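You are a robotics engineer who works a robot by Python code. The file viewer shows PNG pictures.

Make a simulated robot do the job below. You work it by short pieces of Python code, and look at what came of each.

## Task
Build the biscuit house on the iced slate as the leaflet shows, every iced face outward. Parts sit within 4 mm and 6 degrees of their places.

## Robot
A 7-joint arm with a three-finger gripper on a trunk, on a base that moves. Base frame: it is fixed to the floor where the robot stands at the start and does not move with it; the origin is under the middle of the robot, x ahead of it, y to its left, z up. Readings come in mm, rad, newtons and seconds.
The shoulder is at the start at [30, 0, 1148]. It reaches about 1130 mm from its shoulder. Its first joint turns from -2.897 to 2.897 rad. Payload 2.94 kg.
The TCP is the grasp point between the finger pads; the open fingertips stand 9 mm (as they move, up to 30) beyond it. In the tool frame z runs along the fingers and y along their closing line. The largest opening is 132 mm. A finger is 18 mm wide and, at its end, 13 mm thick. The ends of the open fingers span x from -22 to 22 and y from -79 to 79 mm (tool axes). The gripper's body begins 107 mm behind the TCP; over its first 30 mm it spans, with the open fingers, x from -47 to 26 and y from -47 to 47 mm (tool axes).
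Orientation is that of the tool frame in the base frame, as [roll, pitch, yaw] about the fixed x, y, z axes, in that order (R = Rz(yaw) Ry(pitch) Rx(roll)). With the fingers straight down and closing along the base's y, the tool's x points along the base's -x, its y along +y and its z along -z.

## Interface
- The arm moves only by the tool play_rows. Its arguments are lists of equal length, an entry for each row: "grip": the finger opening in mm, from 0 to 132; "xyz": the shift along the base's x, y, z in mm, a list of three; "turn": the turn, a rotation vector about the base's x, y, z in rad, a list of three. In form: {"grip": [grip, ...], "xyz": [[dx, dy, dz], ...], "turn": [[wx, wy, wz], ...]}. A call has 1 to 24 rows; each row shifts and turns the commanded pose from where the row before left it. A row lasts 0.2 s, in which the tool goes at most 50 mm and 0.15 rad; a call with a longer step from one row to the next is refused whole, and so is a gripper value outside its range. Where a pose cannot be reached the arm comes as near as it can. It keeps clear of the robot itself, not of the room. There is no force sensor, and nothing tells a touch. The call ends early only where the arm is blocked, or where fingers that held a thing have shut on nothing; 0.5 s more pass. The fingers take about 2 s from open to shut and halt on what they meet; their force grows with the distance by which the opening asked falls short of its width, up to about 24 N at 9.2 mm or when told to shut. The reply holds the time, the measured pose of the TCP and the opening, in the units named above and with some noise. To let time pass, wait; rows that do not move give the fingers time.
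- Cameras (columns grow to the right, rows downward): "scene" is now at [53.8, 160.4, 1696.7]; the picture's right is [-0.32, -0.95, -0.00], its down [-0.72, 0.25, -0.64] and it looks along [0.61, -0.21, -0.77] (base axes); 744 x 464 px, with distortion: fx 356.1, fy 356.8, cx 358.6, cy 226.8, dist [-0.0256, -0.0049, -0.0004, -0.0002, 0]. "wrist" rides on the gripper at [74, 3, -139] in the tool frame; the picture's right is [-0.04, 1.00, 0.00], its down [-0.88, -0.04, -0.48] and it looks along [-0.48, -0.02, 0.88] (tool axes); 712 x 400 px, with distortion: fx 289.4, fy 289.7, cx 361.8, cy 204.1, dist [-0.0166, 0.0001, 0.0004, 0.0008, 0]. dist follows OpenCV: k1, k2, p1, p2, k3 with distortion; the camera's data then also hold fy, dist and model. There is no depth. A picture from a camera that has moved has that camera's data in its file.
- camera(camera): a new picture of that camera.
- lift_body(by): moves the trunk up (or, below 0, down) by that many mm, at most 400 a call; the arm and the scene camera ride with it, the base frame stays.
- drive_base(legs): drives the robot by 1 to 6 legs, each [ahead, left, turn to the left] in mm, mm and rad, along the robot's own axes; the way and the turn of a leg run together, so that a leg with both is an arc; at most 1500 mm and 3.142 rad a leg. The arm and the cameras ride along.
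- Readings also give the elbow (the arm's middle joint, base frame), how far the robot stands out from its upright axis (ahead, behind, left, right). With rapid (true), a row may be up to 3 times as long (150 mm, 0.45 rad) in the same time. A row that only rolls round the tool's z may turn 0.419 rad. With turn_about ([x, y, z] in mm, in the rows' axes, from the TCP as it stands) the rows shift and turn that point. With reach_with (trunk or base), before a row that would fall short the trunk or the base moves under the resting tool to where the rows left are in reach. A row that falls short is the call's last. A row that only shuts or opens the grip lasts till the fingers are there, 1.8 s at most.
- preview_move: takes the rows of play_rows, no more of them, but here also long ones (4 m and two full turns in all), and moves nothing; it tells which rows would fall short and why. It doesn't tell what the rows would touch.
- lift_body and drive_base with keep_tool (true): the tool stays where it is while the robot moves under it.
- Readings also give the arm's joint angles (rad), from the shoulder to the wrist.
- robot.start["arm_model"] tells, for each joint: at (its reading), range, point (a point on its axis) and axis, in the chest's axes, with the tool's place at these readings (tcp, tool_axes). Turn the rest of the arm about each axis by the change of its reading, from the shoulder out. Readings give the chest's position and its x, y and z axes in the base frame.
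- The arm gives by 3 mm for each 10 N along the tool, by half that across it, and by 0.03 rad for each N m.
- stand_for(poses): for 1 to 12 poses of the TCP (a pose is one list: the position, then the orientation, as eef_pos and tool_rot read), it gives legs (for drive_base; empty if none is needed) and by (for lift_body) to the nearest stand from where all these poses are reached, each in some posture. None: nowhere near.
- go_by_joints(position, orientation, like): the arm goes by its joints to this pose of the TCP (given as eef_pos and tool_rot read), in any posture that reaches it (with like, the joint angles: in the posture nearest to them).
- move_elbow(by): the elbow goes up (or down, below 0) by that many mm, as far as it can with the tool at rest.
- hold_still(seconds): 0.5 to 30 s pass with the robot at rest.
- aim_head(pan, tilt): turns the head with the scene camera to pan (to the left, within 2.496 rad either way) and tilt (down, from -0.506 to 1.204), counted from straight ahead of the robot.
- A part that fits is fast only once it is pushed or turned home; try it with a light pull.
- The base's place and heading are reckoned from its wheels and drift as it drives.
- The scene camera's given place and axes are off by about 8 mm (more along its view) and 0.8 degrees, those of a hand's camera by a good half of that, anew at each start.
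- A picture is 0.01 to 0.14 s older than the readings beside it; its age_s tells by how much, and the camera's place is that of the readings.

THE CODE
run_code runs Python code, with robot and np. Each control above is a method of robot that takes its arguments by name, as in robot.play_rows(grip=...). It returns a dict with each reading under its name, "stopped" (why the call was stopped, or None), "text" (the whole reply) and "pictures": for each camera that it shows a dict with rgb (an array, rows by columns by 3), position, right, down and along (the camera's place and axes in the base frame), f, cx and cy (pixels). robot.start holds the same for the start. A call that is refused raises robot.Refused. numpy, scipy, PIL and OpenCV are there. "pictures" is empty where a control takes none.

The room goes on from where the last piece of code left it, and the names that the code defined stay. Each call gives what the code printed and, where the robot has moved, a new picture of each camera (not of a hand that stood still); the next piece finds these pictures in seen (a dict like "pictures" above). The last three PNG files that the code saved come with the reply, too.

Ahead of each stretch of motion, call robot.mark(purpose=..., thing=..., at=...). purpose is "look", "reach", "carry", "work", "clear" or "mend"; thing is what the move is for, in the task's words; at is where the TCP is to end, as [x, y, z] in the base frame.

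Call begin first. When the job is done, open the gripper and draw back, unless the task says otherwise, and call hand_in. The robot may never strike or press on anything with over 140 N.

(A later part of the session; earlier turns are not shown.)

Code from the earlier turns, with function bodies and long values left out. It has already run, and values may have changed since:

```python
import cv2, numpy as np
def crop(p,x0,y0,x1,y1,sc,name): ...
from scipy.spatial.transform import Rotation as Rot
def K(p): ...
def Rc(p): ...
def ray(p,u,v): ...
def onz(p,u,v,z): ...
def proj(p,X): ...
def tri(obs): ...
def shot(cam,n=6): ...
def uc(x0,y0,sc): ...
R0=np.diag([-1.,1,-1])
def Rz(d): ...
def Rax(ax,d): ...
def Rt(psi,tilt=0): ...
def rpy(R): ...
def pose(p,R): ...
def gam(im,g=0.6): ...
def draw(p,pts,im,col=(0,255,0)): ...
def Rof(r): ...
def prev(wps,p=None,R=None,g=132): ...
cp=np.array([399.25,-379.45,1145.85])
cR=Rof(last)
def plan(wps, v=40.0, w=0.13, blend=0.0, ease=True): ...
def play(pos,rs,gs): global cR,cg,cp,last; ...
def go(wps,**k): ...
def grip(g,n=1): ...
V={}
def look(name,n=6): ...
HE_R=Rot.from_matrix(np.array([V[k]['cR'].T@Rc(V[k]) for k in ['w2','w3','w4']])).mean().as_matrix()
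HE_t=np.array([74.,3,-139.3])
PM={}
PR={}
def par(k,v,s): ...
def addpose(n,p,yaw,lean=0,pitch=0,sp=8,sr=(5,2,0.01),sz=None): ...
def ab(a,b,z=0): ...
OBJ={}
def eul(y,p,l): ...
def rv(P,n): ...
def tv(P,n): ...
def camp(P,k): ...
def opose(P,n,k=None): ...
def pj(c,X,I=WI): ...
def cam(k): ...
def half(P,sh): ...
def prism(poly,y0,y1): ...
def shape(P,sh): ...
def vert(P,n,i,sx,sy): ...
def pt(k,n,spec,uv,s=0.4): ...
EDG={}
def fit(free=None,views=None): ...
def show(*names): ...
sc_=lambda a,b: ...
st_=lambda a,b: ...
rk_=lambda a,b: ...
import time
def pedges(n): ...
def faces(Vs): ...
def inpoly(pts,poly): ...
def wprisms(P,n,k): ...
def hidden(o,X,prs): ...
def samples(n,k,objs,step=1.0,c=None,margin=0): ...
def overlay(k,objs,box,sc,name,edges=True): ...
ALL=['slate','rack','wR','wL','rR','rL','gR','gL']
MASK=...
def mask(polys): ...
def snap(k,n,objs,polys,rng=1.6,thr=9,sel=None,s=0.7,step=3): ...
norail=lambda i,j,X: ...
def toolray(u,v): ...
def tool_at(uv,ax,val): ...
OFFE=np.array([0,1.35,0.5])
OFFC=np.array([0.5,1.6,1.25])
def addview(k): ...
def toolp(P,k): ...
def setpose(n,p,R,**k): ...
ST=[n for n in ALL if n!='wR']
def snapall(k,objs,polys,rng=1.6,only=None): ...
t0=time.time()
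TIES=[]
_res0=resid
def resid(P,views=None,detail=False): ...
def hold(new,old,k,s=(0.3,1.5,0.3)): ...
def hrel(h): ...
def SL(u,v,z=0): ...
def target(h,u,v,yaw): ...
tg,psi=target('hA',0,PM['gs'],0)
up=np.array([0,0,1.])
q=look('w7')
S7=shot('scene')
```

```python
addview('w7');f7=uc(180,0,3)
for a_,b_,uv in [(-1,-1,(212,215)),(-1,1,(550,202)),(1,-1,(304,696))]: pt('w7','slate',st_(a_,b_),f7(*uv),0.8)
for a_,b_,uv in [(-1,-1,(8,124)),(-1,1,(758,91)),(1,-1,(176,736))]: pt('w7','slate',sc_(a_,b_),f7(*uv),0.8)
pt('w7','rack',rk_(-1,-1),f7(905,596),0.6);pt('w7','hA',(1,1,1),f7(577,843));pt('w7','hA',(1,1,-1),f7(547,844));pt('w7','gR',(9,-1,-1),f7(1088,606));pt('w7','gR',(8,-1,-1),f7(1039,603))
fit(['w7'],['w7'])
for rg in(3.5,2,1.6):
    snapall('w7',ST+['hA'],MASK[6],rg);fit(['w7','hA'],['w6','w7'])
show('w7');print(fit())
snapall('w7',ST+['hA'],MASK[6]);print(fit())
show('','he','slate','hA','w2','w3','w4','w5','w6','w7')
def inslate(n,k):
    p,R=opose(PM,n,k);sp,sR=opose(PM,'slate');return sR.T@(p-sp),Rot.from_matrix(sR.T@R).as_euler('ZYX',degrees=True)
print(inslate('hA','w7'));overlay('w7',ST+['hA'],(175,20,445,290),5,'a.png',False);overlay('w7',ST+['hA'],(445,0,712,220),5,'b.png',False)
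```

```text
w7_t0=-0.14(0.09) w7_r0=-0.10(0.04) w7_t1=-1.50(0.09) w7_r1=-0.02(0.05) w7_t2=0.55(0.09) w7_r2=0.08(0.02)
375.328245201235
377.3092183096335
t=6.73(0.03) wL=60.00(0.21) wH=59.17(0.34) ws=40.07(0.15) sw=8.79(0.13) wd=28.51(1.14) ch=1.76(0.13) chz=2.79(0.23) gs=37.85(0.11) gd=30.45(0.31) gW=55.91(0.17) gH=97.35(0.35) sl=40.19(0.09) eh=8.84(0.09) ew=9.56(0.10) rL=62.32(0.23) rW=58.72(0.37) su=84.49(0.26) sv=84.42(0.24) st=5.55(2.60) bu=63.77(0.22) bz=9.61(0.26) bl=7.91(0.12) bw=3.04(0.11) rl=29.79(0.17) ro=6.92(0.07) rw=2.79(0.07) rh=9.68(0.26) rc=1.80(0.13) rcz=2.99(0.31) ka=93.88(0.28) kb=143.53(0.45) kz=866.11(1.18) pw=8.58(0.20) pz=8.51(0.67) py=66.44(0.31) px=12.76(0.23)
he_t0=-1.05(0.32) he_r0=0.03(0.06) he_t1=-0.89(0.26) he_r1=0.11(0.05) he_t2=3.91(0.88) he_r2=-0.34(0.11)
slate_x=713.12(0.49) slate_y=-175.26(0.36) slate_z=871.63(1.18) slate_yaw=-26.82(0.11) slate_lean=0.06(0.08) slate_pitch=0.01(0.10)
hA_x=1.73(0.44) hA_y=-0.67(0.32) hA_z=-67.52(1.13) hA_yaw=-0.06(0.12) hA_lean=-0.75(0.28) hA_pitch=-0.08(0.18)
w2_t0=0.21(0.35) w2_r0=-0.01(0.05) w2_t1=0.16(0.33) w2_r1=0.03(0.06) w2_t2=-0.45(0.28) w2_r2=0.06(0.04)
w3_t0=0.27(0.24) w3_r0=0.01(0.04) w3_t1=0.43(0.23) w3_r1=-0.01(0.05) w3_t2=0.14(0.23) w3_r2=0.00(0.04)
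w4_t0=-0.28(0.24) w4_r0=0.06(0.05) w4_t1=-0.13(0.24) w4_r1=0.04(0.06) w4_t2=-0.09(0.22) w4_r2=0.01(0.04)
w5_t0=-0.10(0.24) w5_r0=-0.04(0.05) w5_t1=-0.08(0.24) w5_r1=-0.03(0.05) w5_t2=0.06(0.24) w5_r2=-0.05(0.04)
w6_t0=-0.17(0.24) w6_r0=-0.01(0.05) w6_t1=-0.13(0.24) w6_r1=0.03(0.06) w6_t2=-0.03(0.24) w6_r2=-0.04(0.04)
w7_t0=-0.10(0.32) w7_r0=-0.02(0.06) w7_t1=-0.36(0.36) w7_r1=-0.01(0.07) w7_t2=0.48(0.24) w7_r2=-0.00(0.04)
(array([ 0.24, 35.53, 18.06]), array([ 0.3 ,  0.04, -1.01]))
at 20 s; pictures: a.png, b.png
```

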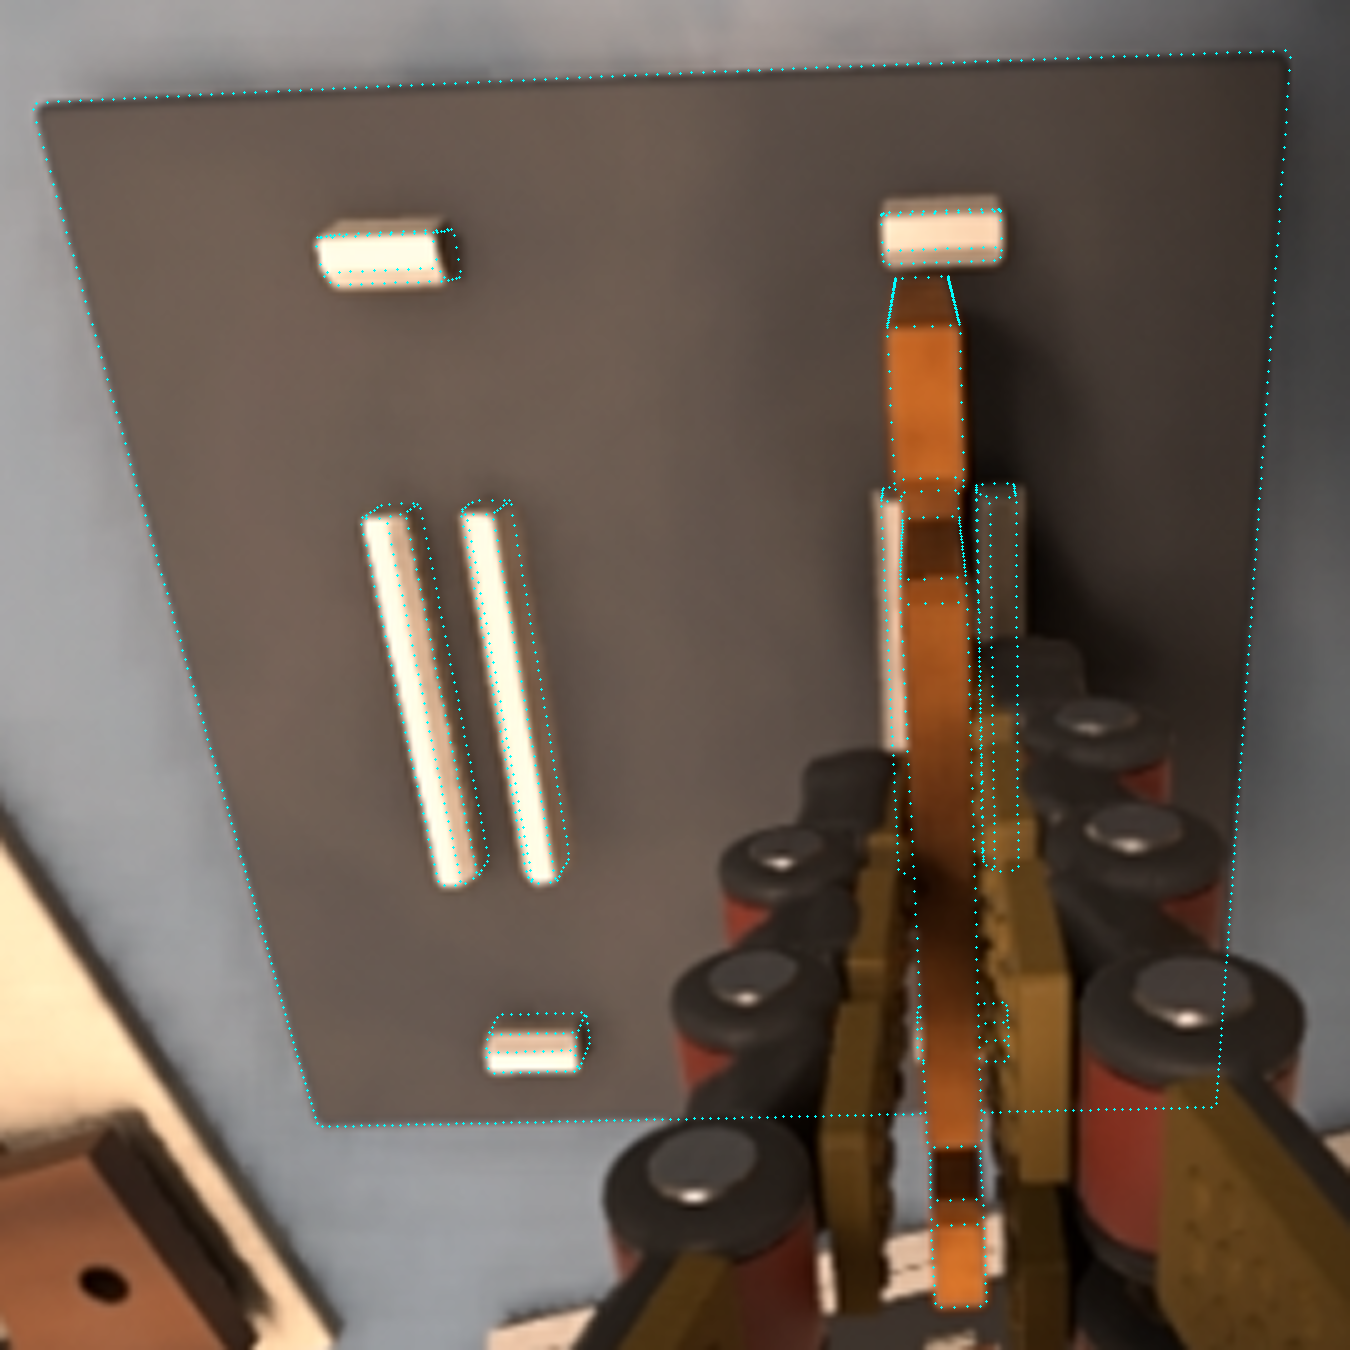

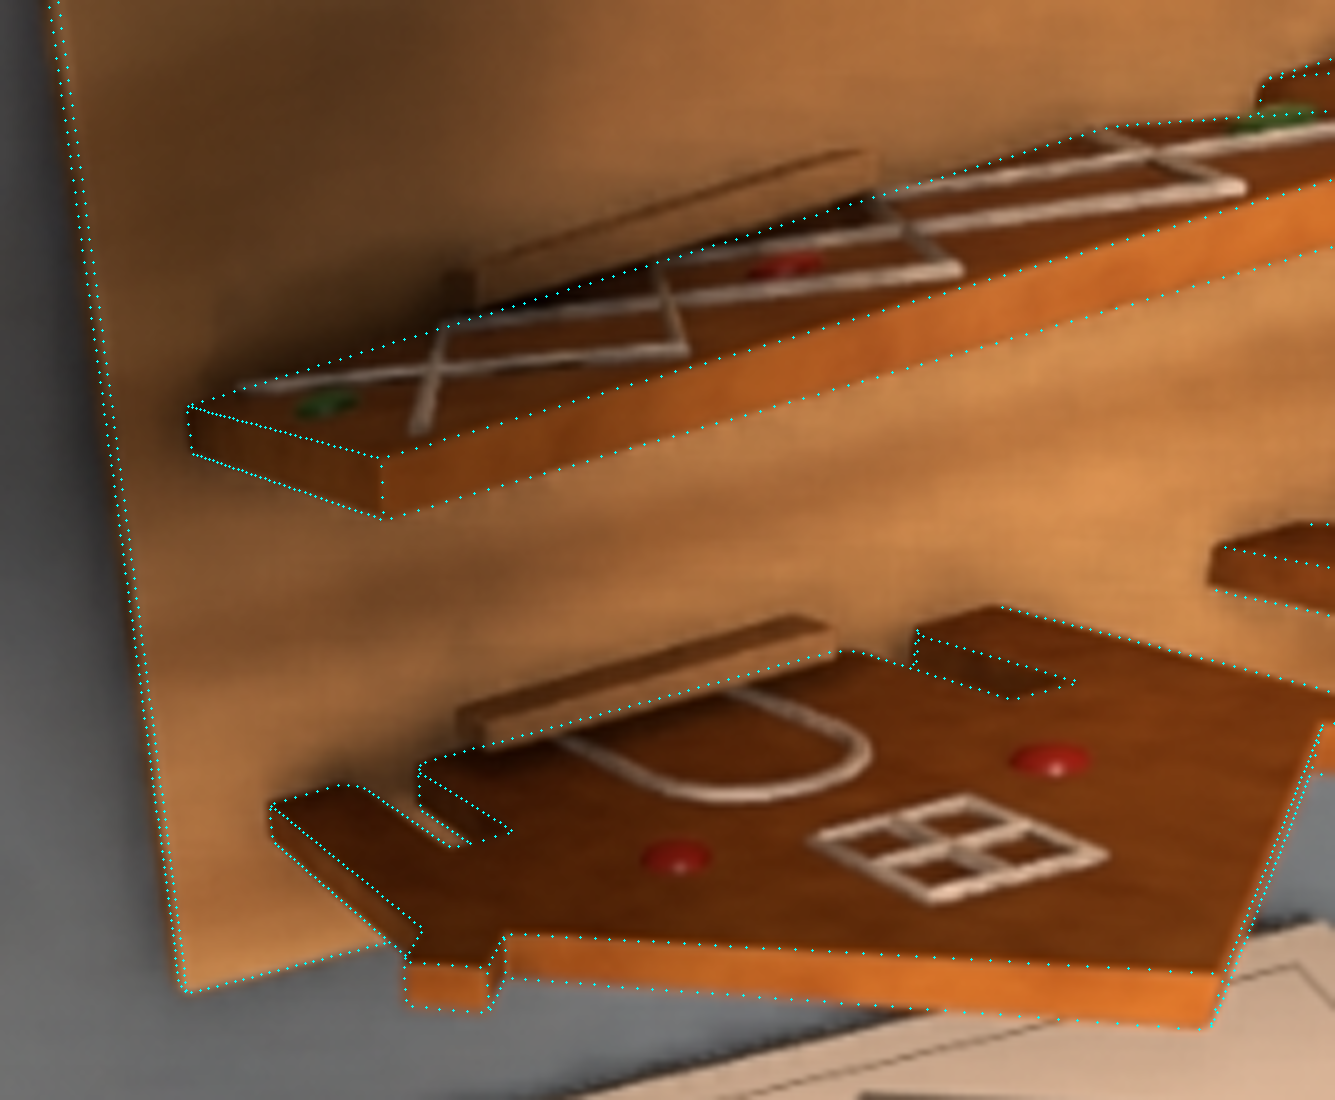

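```python
def corr(h,k,pos,ypl,fr=1.0):
    p,R=opose(PM,h,k);sp,sR=opose(PM,'slate');pd=sp+sR@np.array(pos,float);Rd=sR@eul(*ypl)
    dR=Rot.from_rotvec(Rot.from_matrix(Rd@R.T).as_rotvec()*fr).as_matrix();tp,tR=toolp(PM,k)
    return V[k]['cp']+(pd+dR@(tp-p)-tp),dR@V[k]['cR']
tg,Rg=corr('hA','w7',[0,PM['gs'],-0.3],[0,0,0],0.8);print(tg)
robot.mark(purpose='carry',thing='first side wall biscuit',at=tg.tolist())
go([(tg+up*14,Rg,1,3),(tg,Rg,1,3.5)])
q=look('w8');addview('w8')
OBJ['hA2']=('wall','tool');setpose('hA2',*hrel('hA'),sp=1.5,sr=(1,1,1))
for rg in(3,1.6):
    snapall('w8',ST+['hA2'],MASK[6],rg);fit(['w8','hA2'],['w8'])
show('w8','hA','hA2');print(inslate('hA2','w8'));overlay('w8',ST+['hA2'],(165,20,445,290),5,'a.png',False)
```

```text
[ 728.99 -140.05  939.39]
rows 7 t 21.5 cmd [ 728.99 -140.05  939.39] err [-0.69  3.15  1.21] roterr(deg) [-0.27 -0.09 -0.09] gap 6.7 q [0.209, 0.449, 0.63, 1.108, 0.012, 0.941, 0.253] trunk [-212.0, 328.0]
w8_t0=0.39(0.07) w8_r0=-0.11(0.04) w8_t1=-1.28(0.07) w8_r1=0.02(0.05) w8_t2=0.25(0.10) w8_r2=-0.03(0.02)
hA_x=1.73(0.44) hA_y=-0.67(0.32) hA_z=-67.52(1.13) hA_yaw=-0.06(0.12) hA_lean=-0.75(0.28) hA_pitch=-0.08(0.18)
hA2_x=1.57(0.38) hA2_y=-0.44(0.58) hA2_z=-67.33(0.51) hA2_yaw=-0.03(0.10) hA2_lean=-0.48(0.57) hA2_pitch=0.06(0.32)
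(array([-0.  , 38.69,  0.91]), array([-0.12, -0.22,  0.06]))
at 22 s; pictures: scene, wrist, a.png
```

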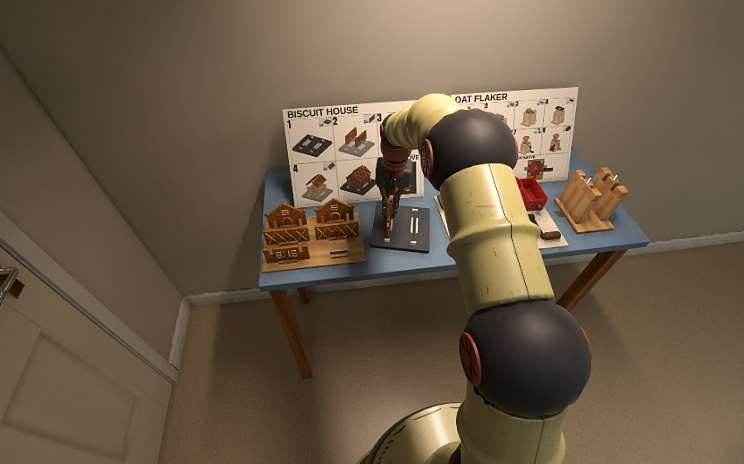

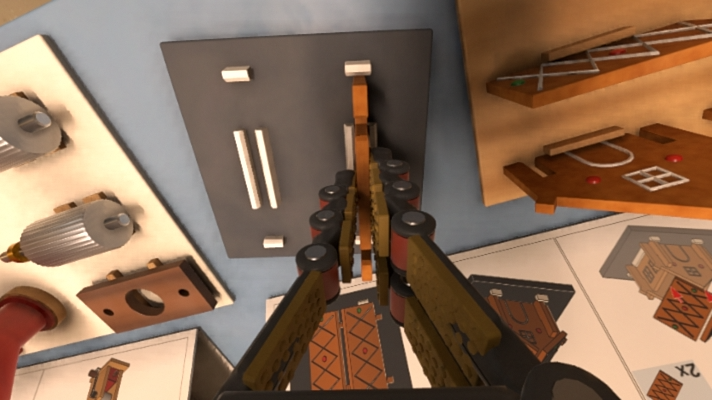

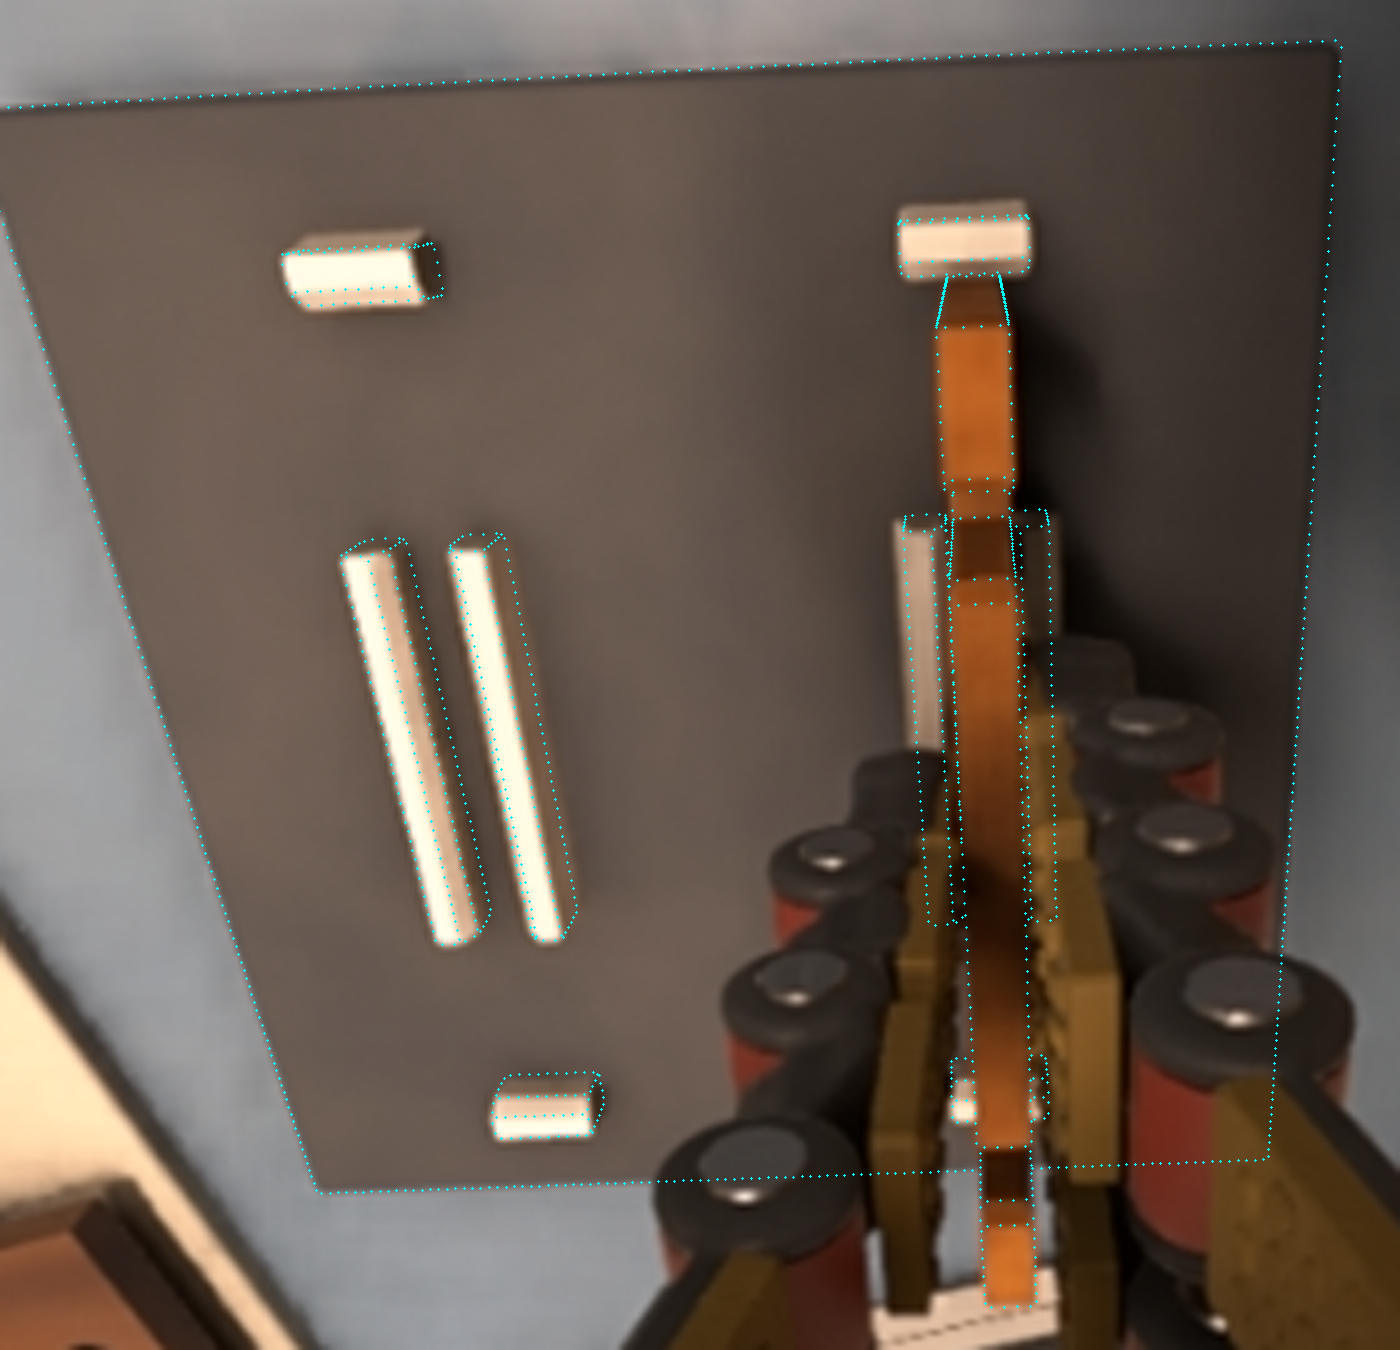

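```python
robot.mark(purpose='clear',thing='first side wall biscuit',at=(cp+up*45).tolist())
p1=cp-up*0.8-Rz(PM['slate_yaw'])@np.array([0,0.5,0])
play([p1,p1],[cR,cR],[1,30]);look('w9')
pw,Rw=opose(PM,'wL');tg=np.array([pw[0],pw[1],934.]);psi=PM['wL_yaw']-180
robot.mark(purpose='reach',thing='second side wall biscuit',at=tg.tolist())
go([(cp+up*50,cR,30,25),(tg+up*62,Rt(psi),30,45),(tg+up*38,Rt(psi),30,25)],w=0.14,blend=0.4)
q=look('w10');crop(V['w9'],165,20,445,290,4,'a.png');crop(q,0,0,712,400,2,'b.png')
```

```text
rows 2 t 22.7 cmd [ 728.77 -140.5   938.59] err [0.53 1.8  0.31] roterr(deg) [-0.17  0.12 -0.03] gap 29.7 q [0.209, 0.456, 0.628, 1.103, 0.014, 0.946, 0.253] trunk [-212.0, 328.0]
rows 14 t 26.6 cmd [703.   173.23 972.  ] err [-0.6   0.97  0.3 ] roterr(deg) [ 0.05 -0.04  0.02] gap 29.7 q [-0.264, 0.384, 0.609, 1.171, 0.0, 0.97, 2.033] trunk [-212.0, 328.0]
at 27 s; pictures: scene, wrist, a.png, b.png
```

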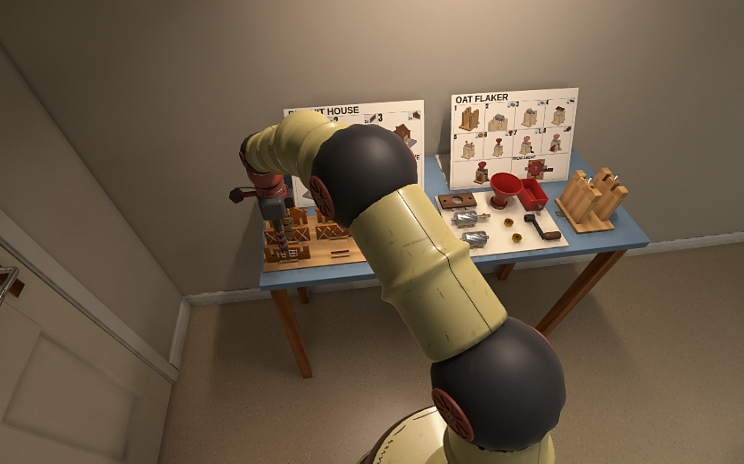

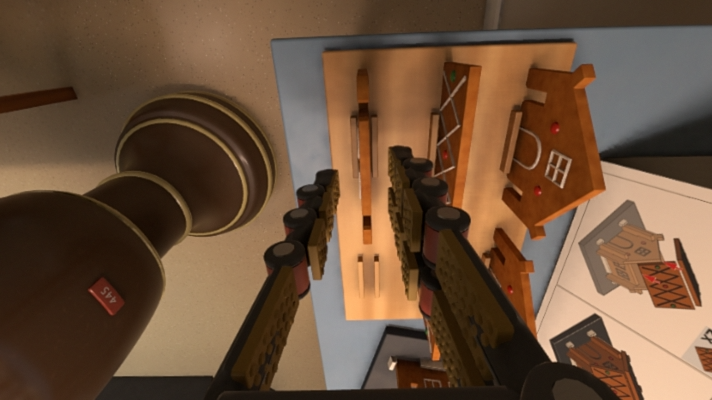

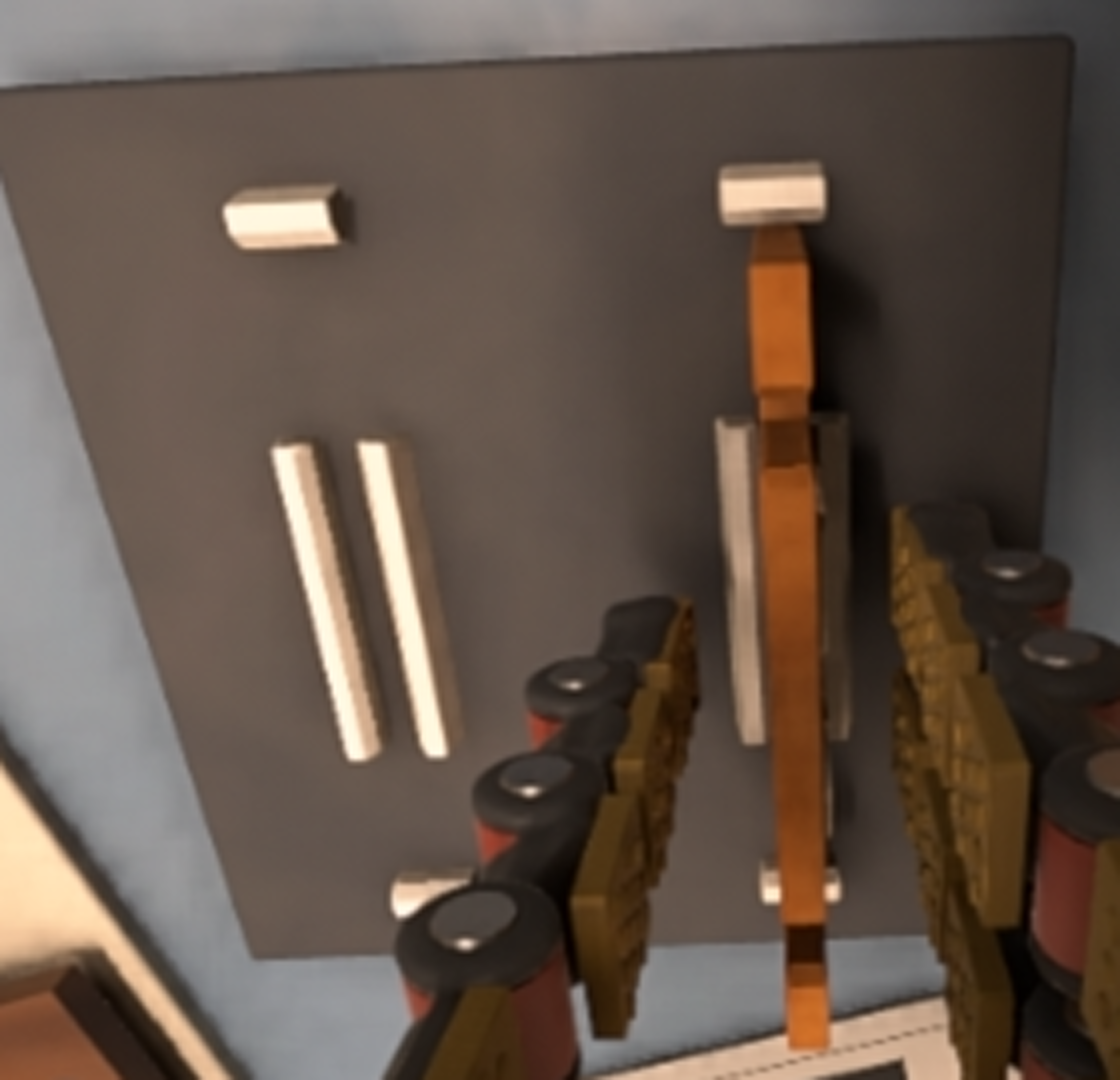

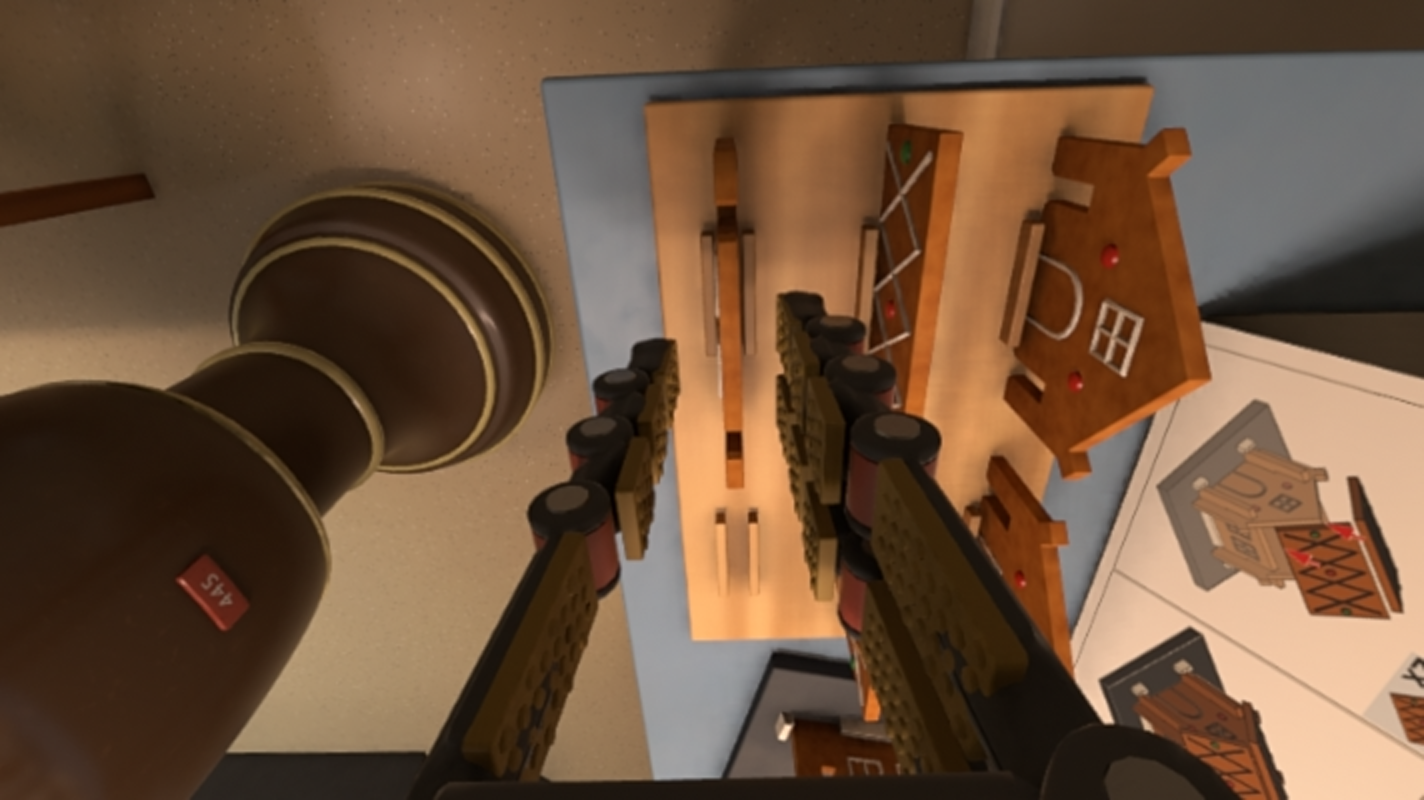

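```python
addview('w9');addview('w10');f2=uc(0,0,2)
for key in [k for k in EDG if k[0]=='w8']: EDG.pop(key)
for key in [k for k in PM if k.startswith(('w8_','hA2_'))]: PM.pop(key)
OBJ['WA']=('wall','slate');addpose('WA',[0,38.2,0],0,sp=1,sr=(0.7,1.5,0.01),sz=0.1)
ST=ST+['WA']
for f,uv in [(rk_(1,1),(646,104)),(rk_(1,-1),(1154,85)),(rk_(-1,1),(691,640))]: pt('w10','rack',f,f2(*uv),0.8)
for n,sp,uv in [('gL',(11,1,-1),(1211,378)),('gL',(8,1,-1),(1186,128)),('wL',(1,-1,-1),(744,487)),('wL',(1,-1,1),(726,488)),('gL',(9,-1,-1),(1091,474))]: pt('w10',n,sp,f2(*uv),0.7)
fit(['w10'],['w10']);show('w10')
for rg in(3,1.6):
    snapall('w10',ST,MASK[30],rg);snapall('w9',ST,MASK[30],rg);fit(['w9','w10','WA'],['w9','w10'])
show('w9','w10');t0=time.time();print(fit(),time.time()-t0)
snapall('w10',ST,MASK[30]);print(fit())
show('','he','slate','wL','WA','hA','rR','rL','gR','gL','w2','w3','w4','w5','w6','w7','w9','w10')
overlay('w10',ST,(310,20,620,400),4,'a.png',False)
```

```text
w10_t0=-0.30(0.23) w10_r0=-0.03(0.08) w10_t1=-0.18(0.26) w10_r1=0.04(0.07) w10_t2=0.05(0.30) w10_r2=0.04(0.07)
w9_t0=-0.65(0.07) w9_r0=-0.05(0.04) w9_t1=-0.35(0.07) w9_r1=0.08(0.05) w9_t2=0.19(0.09) w9_r2=-0.09(0.02)
w10_t0=-0.29(0.07) w10_r0=-0.09(0.04) w10_t1=-0.01(0.11) w10_r1=0.12(0.05) w10_t2=0.22(0.11) w10_r2=0.02(0.03)
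450.53740440176153 21.188969612121582
455.6857095627141
t=6.75(0.02) wL=59.89(0.14) wH=60.07(0.22) ws=40.05(0.10) sw=8.90(0.11) wd=29.56(1.00) ch=1.73(0.11) chz=2.83(0.21) gs=37.86(0.07) gd=31.24(0.24) gW=55.93(0.09) gH=98.11(0.23) sl=40.17(0.07) eh=8.86(0.08) ew=9.56(0.09) rL=62.27(0.15) rW=59.55(0.25) su=84.60(0.16) sv=84.55(0.14) st=4.86(2.60) bu=63.83(0.15) bz=9.65(0.22) bl=7.90(0.09) bw=3.10(0.09) rl=29.79(0.12) ro=6.95(0.06) rw=2.81(0.06) rh=9.76(0.21) rc=1.86(0.11) rcz=2.87(0.27) ka=94.08(0.16) kb=144.38(0.21) kz=865.34(0.87) pw=8.58(0.19) pz=8.46(0.67) py=66.41(0.27) px=12.75(0.23)
he_t0=-1.01(0.24) he_r0=0.05(0.04) he_t1=-0.95(0.21) he_r1=0.09(0.04) he_t2=3.93(0.83) he_r2=-0.35(0.08)
slate_x=713.48(0.31) slate_y=-175.31(0.29) slate_z=871.24(0.88) slate_yaw=-26.80(0.08) slate_lean=0.06(0.07) slate_pitch=-0.03(0.09)
wL_x=703.17(0.34) wL_y=173.01(0.37) wL_z=0.02(0.05) wL_yaw=78.58(0.09) wL_lean=0.56(0.16) wL_pitch=0.00(0.00)
WA_x=-0.00(0.23) WA_y=38.47(0.75) WA_z=-0.00(0.10) WA_yaw=-0.07(0.10) WA_lean=-0.08(0.73) WA_pitch=0.00(0.00)
hA_x=1.69(0.28) hA_y=-0.80(0.31) hA_z=-68.23(0.87) hA_yaw=-0.05(0.10) hA_lean=-0.78(0.28) hA_pitch=-0.10(0.17)
rR_x=738.85(0.28) rR_y=18.91(0.25) rR_z=0.01(0.05) rR_yaw=78.44(0.09) rR_lean=0.06(0.17) rR_pitch=0.00(0.00)
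rL_x=767.56(0.41) rL_y=160.02(0.41) rL_z=-0.00(0.05) rL_yaw=78.47(0.11) rL_lean=0.07(0.24) rL_pitch=0.00(0.00)
gR_x=802.82(0.29) gR_y=5.91(0.25) gR_z=0.00(0.05) gR_yaw=78.57(0.09) gR_lean=-0.42(0.09) gR_pitch=0.00(0.00)
gL_x=831.42(0.37) gL_y=146.92(0.37) gL_z=0.02(0.05) gL_yaw=78.51(0.11) gL_lean=-0.27(0.10) gL_pitch=0.00(0.00)
w2_t0=0.29(0.29) w2_r0=0.01(0.05) w2_t1=0.21(0.28) w2_r1=0.03(0.06) w2_t2=-0.46(0.26) w2_r2=0.06(0.04)
w3_t0=0.35(0.21) w3_r0=0.01(0.04) w3_t1=0.45(0.22) w3_r1=0.02(0.05) w3_t2=0.15(0.20) w3_r2=0.02(0.03)
w4_t0=-0.23(0.22) w4_r0=0.06(0.05) w4_t1=-0.14(0.24) w4_r1=0.05(0.05) w4_t2=-0.16(0.20) w4_r2=0.02(0.03)
w5_t0=-0.04(0.21) w5_r0=-0.05(0.05) w5_t1=-0.08(0.23) w5_r1=-0.04(0.05) w5_t2=-0.01(0.20) w5_r2=-0.03(0.03)
w6_t0=-0.10(0.22) w6_r0=-0.02(0.05) w6_t1=-0.13(0.24) w6_r1=0.03(0.05) w6_t2=-0.09(0.20) w6_r2=-0.02(0.04)
w7_t0=0.12(0.26) w7_r0=0.01(0.05) w7_t1=-0.24(0.27) w7_r1=-0.04(0.06) w7_t2=0.42(0.20) w7_r2=0.02(0.04)
w9_t0=-0.42(0.26) w9_r0=-0.02(0.05) w9_t1=-0.23(0.27) w9_r1=0.04(0.06) w9_t2=0.14(0.20) w9_r2=-0.07(0.04)
w10_t0=-0.13(0.35) w10_r0=-0.04(0.06) w10_t1=0.05(0.41) w10_r1=0.05(0.07) w10_t2=0.11(0.21) w10_r2=0.00(0.04)
at 27 s; pictures: a.png
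```

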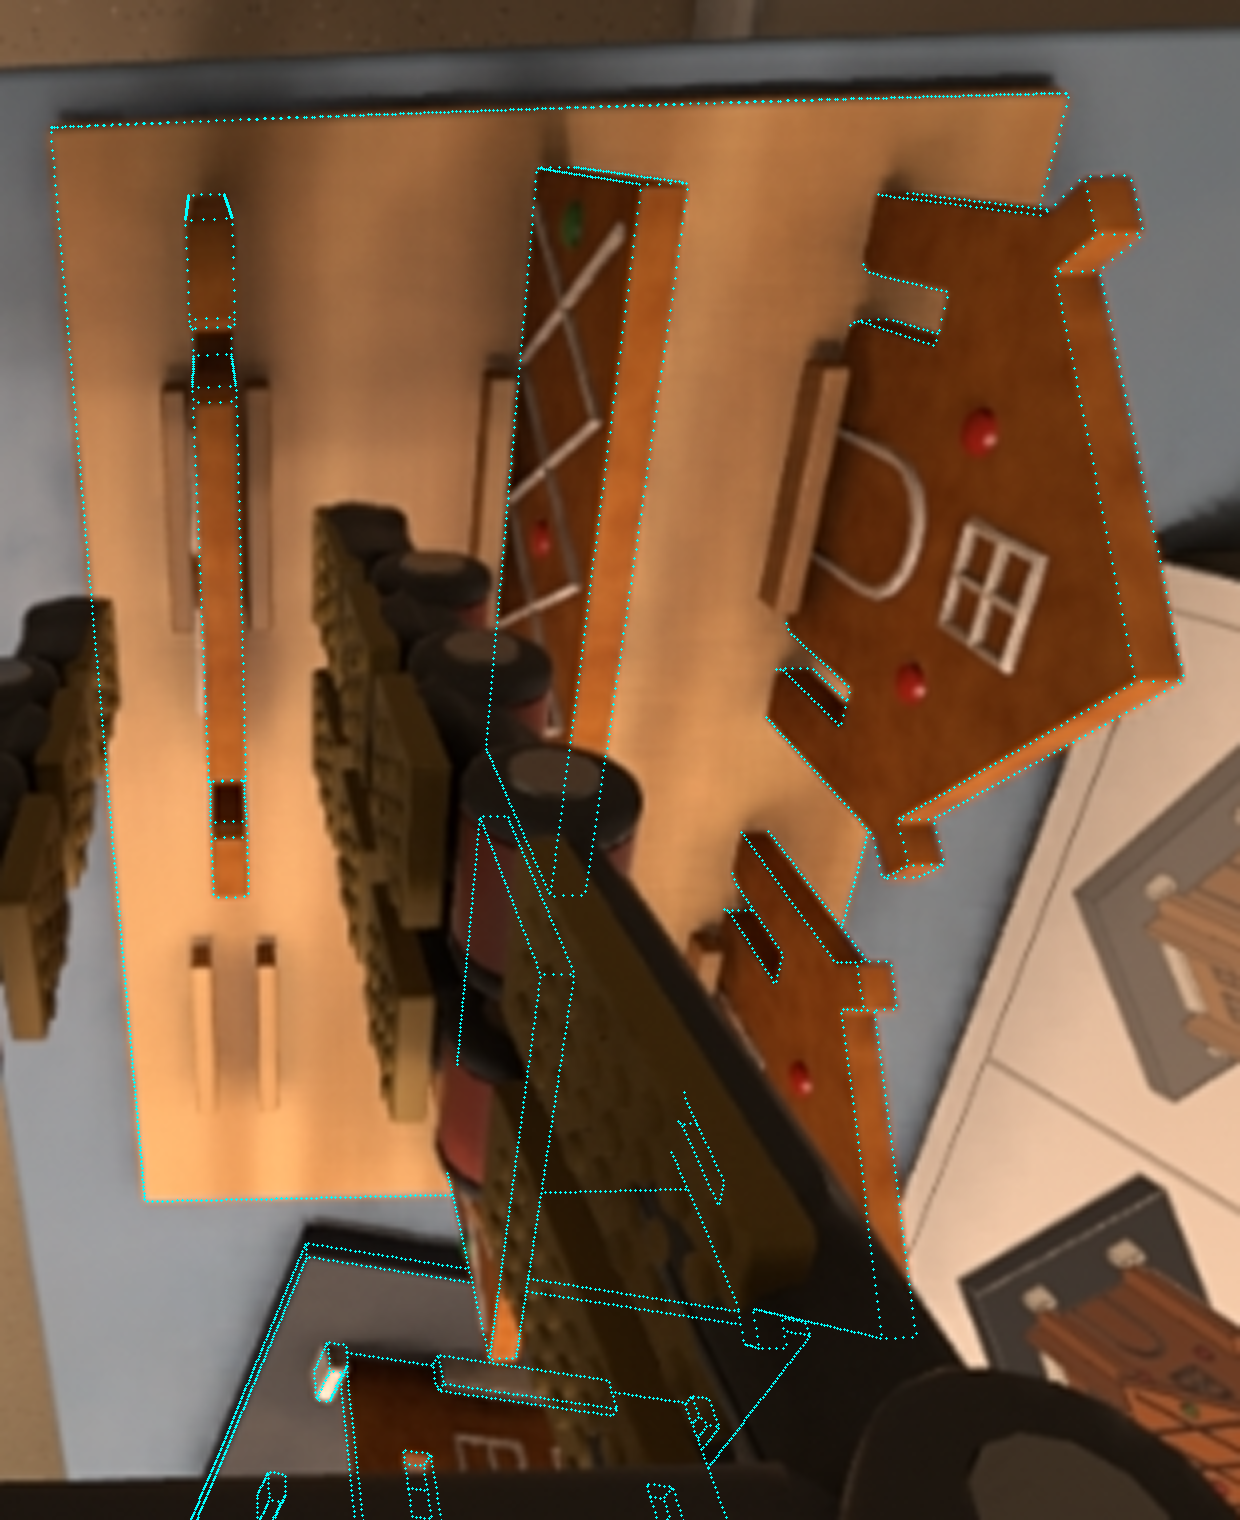

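```python
pw,Rw=opose(PM,'wL');g_=pw+Rw@[0,0,45];tg=np.array([g_[0],g_[1],932.]);psi=PM['wL_yaw']-180
robot.mark(purpose='reach',thing='second side wall biscuit',at=tg.tolist())
pos,rs,gs=plan([(tg,Rt(psi),30)],v=16)
play(list(pos)+[tg],list(rs)+[rs[-1]],gs+[1.0])
q=look('w11');addview('w11');ST.remove('wL');hold('hB','wL','w11')
for rg in(3,1.6):
    snapall('w11',ST+['hB'],MASK[6],rg);fit(['w11','hB'],['w11'])
show('w11','hB');overlay('w11',ST+['hB'],(290,20,660,400),3,'a.png',False)
```

```text
rows 5 t 28.8 cmd [703.6  172.92 932.  ] err [0.3  0.38 1.5 ] roterr(deg) [-0.08  0.17  0.03] gap 6.7 q [-0.262, 0.428, 0.632, 1.166, 0.0, 0.913, 2.033] trunk [-212.0, 328.0]
w11_t0=-0.19(0.05) w11_r0=-0.05(0.04) w11_t1=-0.36(0.07) w11_r1=-0.06(0.04) w11_t2=-0.71(0.10) w11_r2=0.02(0.03)
hB_x=-1.20(0.24) hB_y=1.13(0.37) hB_z=-66.19(0.27) hB_yaw=180.06(0.11) hB_lean=-1.45(0.39) hB_pitch=-0.17(0.28)
at 29 s; pictures: scene, wrist, a.png
```

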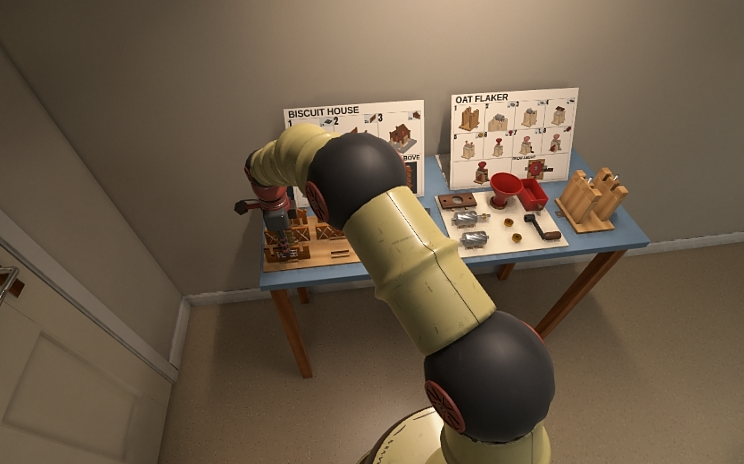

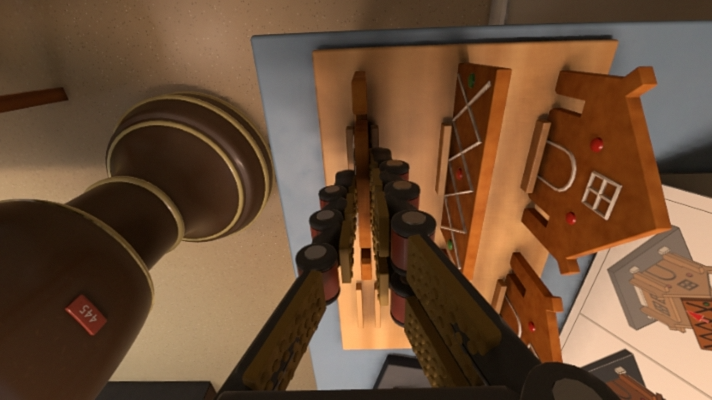

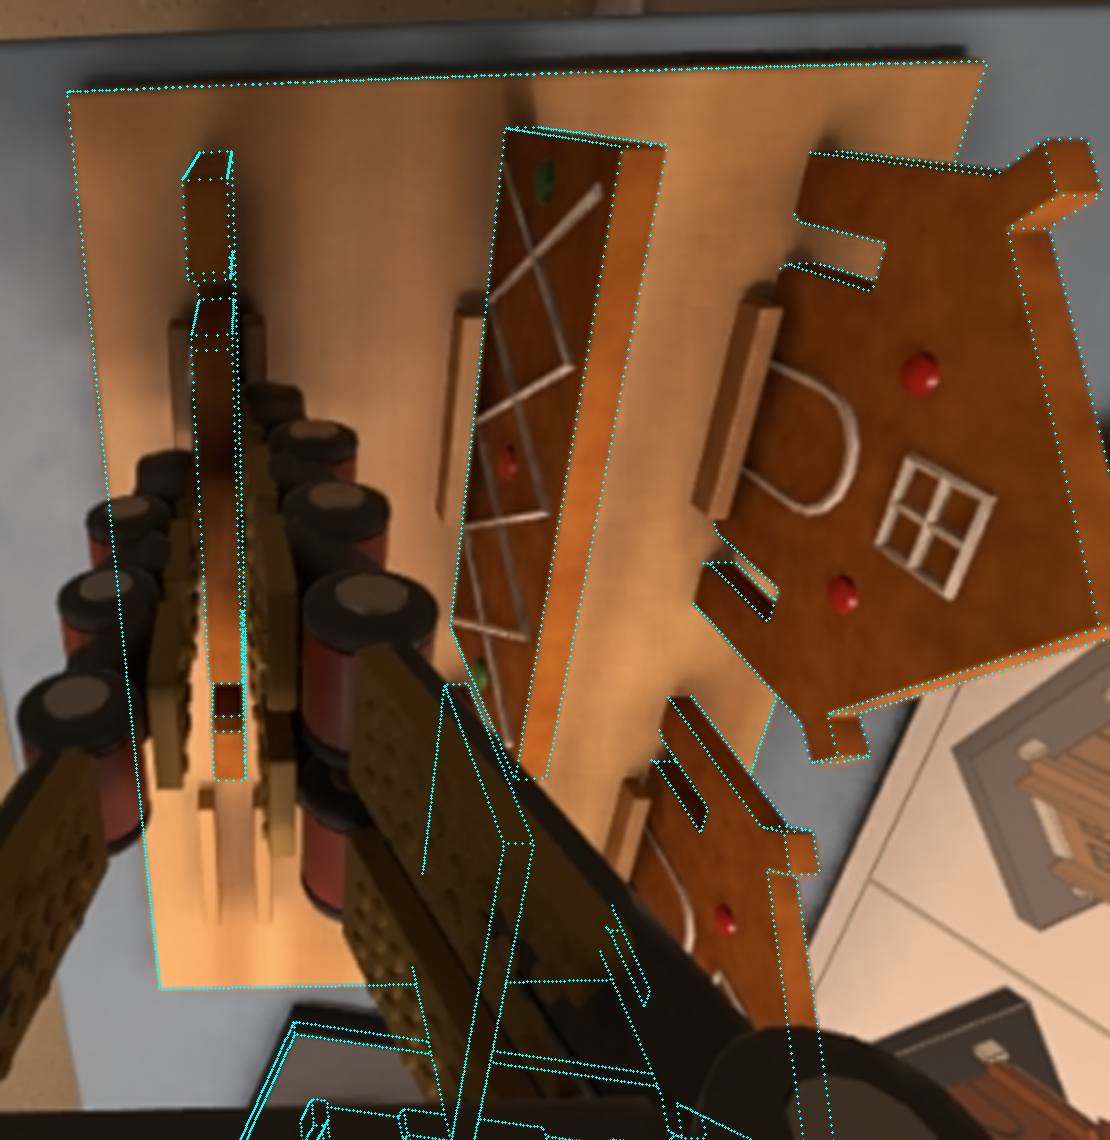

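```python
PM['hB_y']=0;PM['hB_lean']=0;PR['hB_lean']=(0,0.8);EDG.pop(('w11','hB'))
tg,psi=target('hB',0,-PM['gs'],180);print(tg,psi)
robot.mark(purpose='carry',thing='second side wall biscuit',at=tg.tolist())
go([(cp+up*18,cR,1,14),(cp+up*86,cR,1,35),(tg+up*82,Rt(psi),1,42),(tg+up*17,Rt(psi),1,25)],w=0.14,blend=0.5)
q=look('w12');addview('w12')
for rg in(3,1.6,1.6):
    snapall('w12',ST+['hB'],MASK[6],rg);fit(['w12','hB'],['w11','w12'])
show('w12','hB');print(inslate('hB','w12'));overlay('w12',ST+['hB'],(270,10,570,300),4,'a.png',False)
```

```text
[ 697.48 -209.64  937.43] -26.852946364112114
rows 17 t 32.8 cmd [ 697.48 -209.64  954.43] err [-0.28 -1.26  0.37] roterr(deg) [0.16 0.11 0.06] gap 6.7 q [0.321, 0.415, 0.62, 1.15, 0.003, 0.955, 0.145] trunk [-212.0, 328.0]
w12_t0=-0.25(0.10) w12_r0=0.08(0.04) w12_t1=-0.71(0.07) w12_r1=-0.03(0.05) w12_t2=-0.40(0.12) w12_r2=0.05(0.03)
hB_x=-1.09(0.19) hB_y=-0.18(0.31) hB_z=-66.21(0.25) hB_yaw=179.93(0.09) hB_lean=-0.07(0.32) hB_pitch=-0.28(0.19)
(array([  1.05, -40.13,  16.19]), array([179.98,  -0.48,  -0.25]))
at 33 s; pictures: scene, wrist, a.png
```

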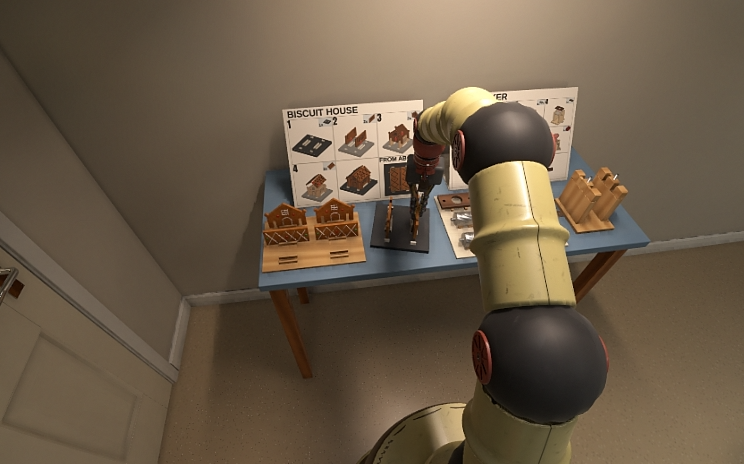

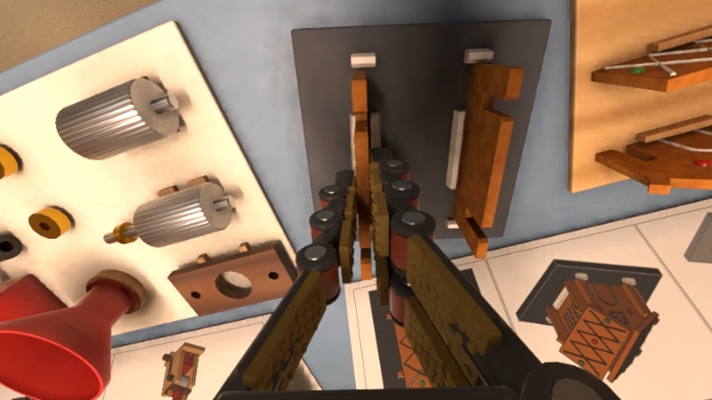

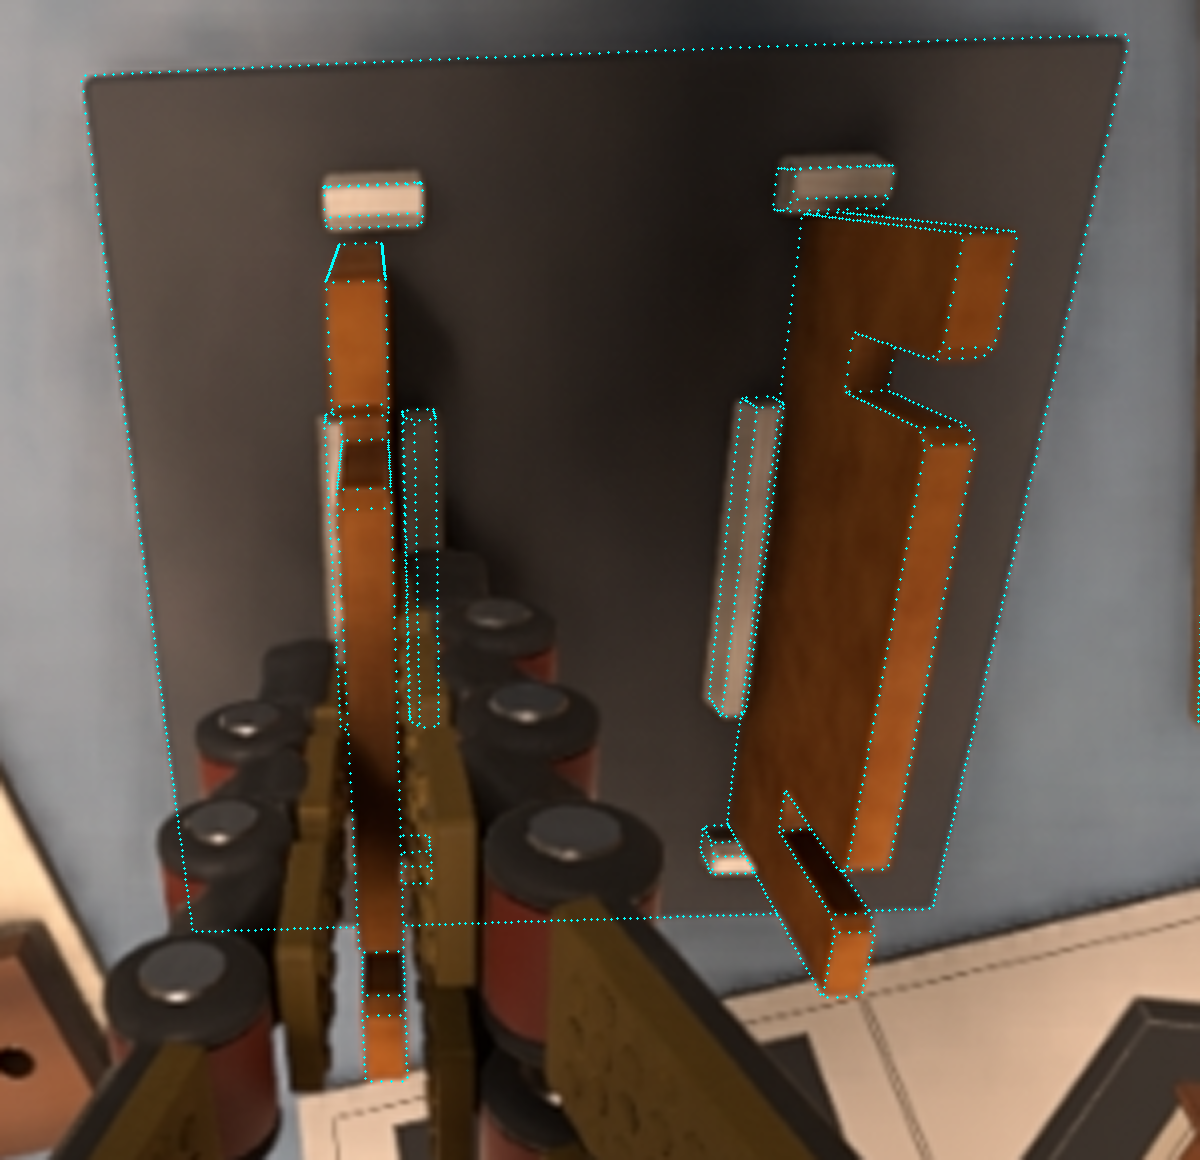

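```python
def sv_(u,v,z): return Rz(PM['slate_yaw'])@np.array([u,v,z],float)
def track(k,h,polys,extra=[],rgs=(3,1.6)):
    look(k);addview(k)
    for rg in rgs:
        snapall(k,ST+([h] if h else []),polys,rg);fit([k]+extra,[k])
    show(k,*extra)
    if h: print(inslate(h,k))
go([(cp+sv_(-0.7,1.0,-5),cR,1,2.5)])
track('w13','hB',MASK[6])
e=inslate('hB','w13')[0]-[0,-PM['gs'],0]
if abs(e[:2]).max()<2.0:
    p1=cp+sv_(-0.6*e[0],-0.6*e[1],-2);go([(p1,cR,1,2),(p1-up*(e[2]-2+0.7),cR,1,3.5)])
    track('w14','hB',MASK[6]);overlay('w14',ST+['hB'],(270,10,570,300),4,'a.png',False)
```

```text
rows 4 t 34.5 cmd [ 697.31 -208.43  949.43] err [-0.71  0.13  0.47] roterr(deg) [0.07 0.22 0.06] gap 6.7 q [0.318, 0.417, 0.625, 1.152, 0.003, 0.946, 0.148] trunk [-212.0, 328.0]
w13_t0=0.25(0.09) w13_r0=0.15(0.04) w13_t1=0.14(0.07) w13_r1=-0.07(0.05) w13_t2=-0.29(0.12) w13_r2=0.07(0.03)
(array([ -0.67, -37.28,  11.39]), array([179.99,  -0.51,  -0.2 ]))
rows 5 t 35.8 cmd [ 697.51 -208.92  937.34] err [-0.81  1.02  0.66] roterr(deg) [0.05 0.17 0.06] gap 6.7 q [0.318, 0.429, 0.632, 1.15, 0.002, 0.929, 0.15] trunk [-212.0, 328.0]
w14_t0=0.11(0.08) w14_r0=0.16(0.04) w14_t1=-0.08(0.06) w14_r1=-0.08(0.05) w14_t2=0.29(0.11) w14_r2=-0.01(0.03)
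(array([ -0.46, -37.62,   0.43]), array([179.94,  -0.51,  -0.21]))
at 36 s; pictures: scene, wrist, a.png
```

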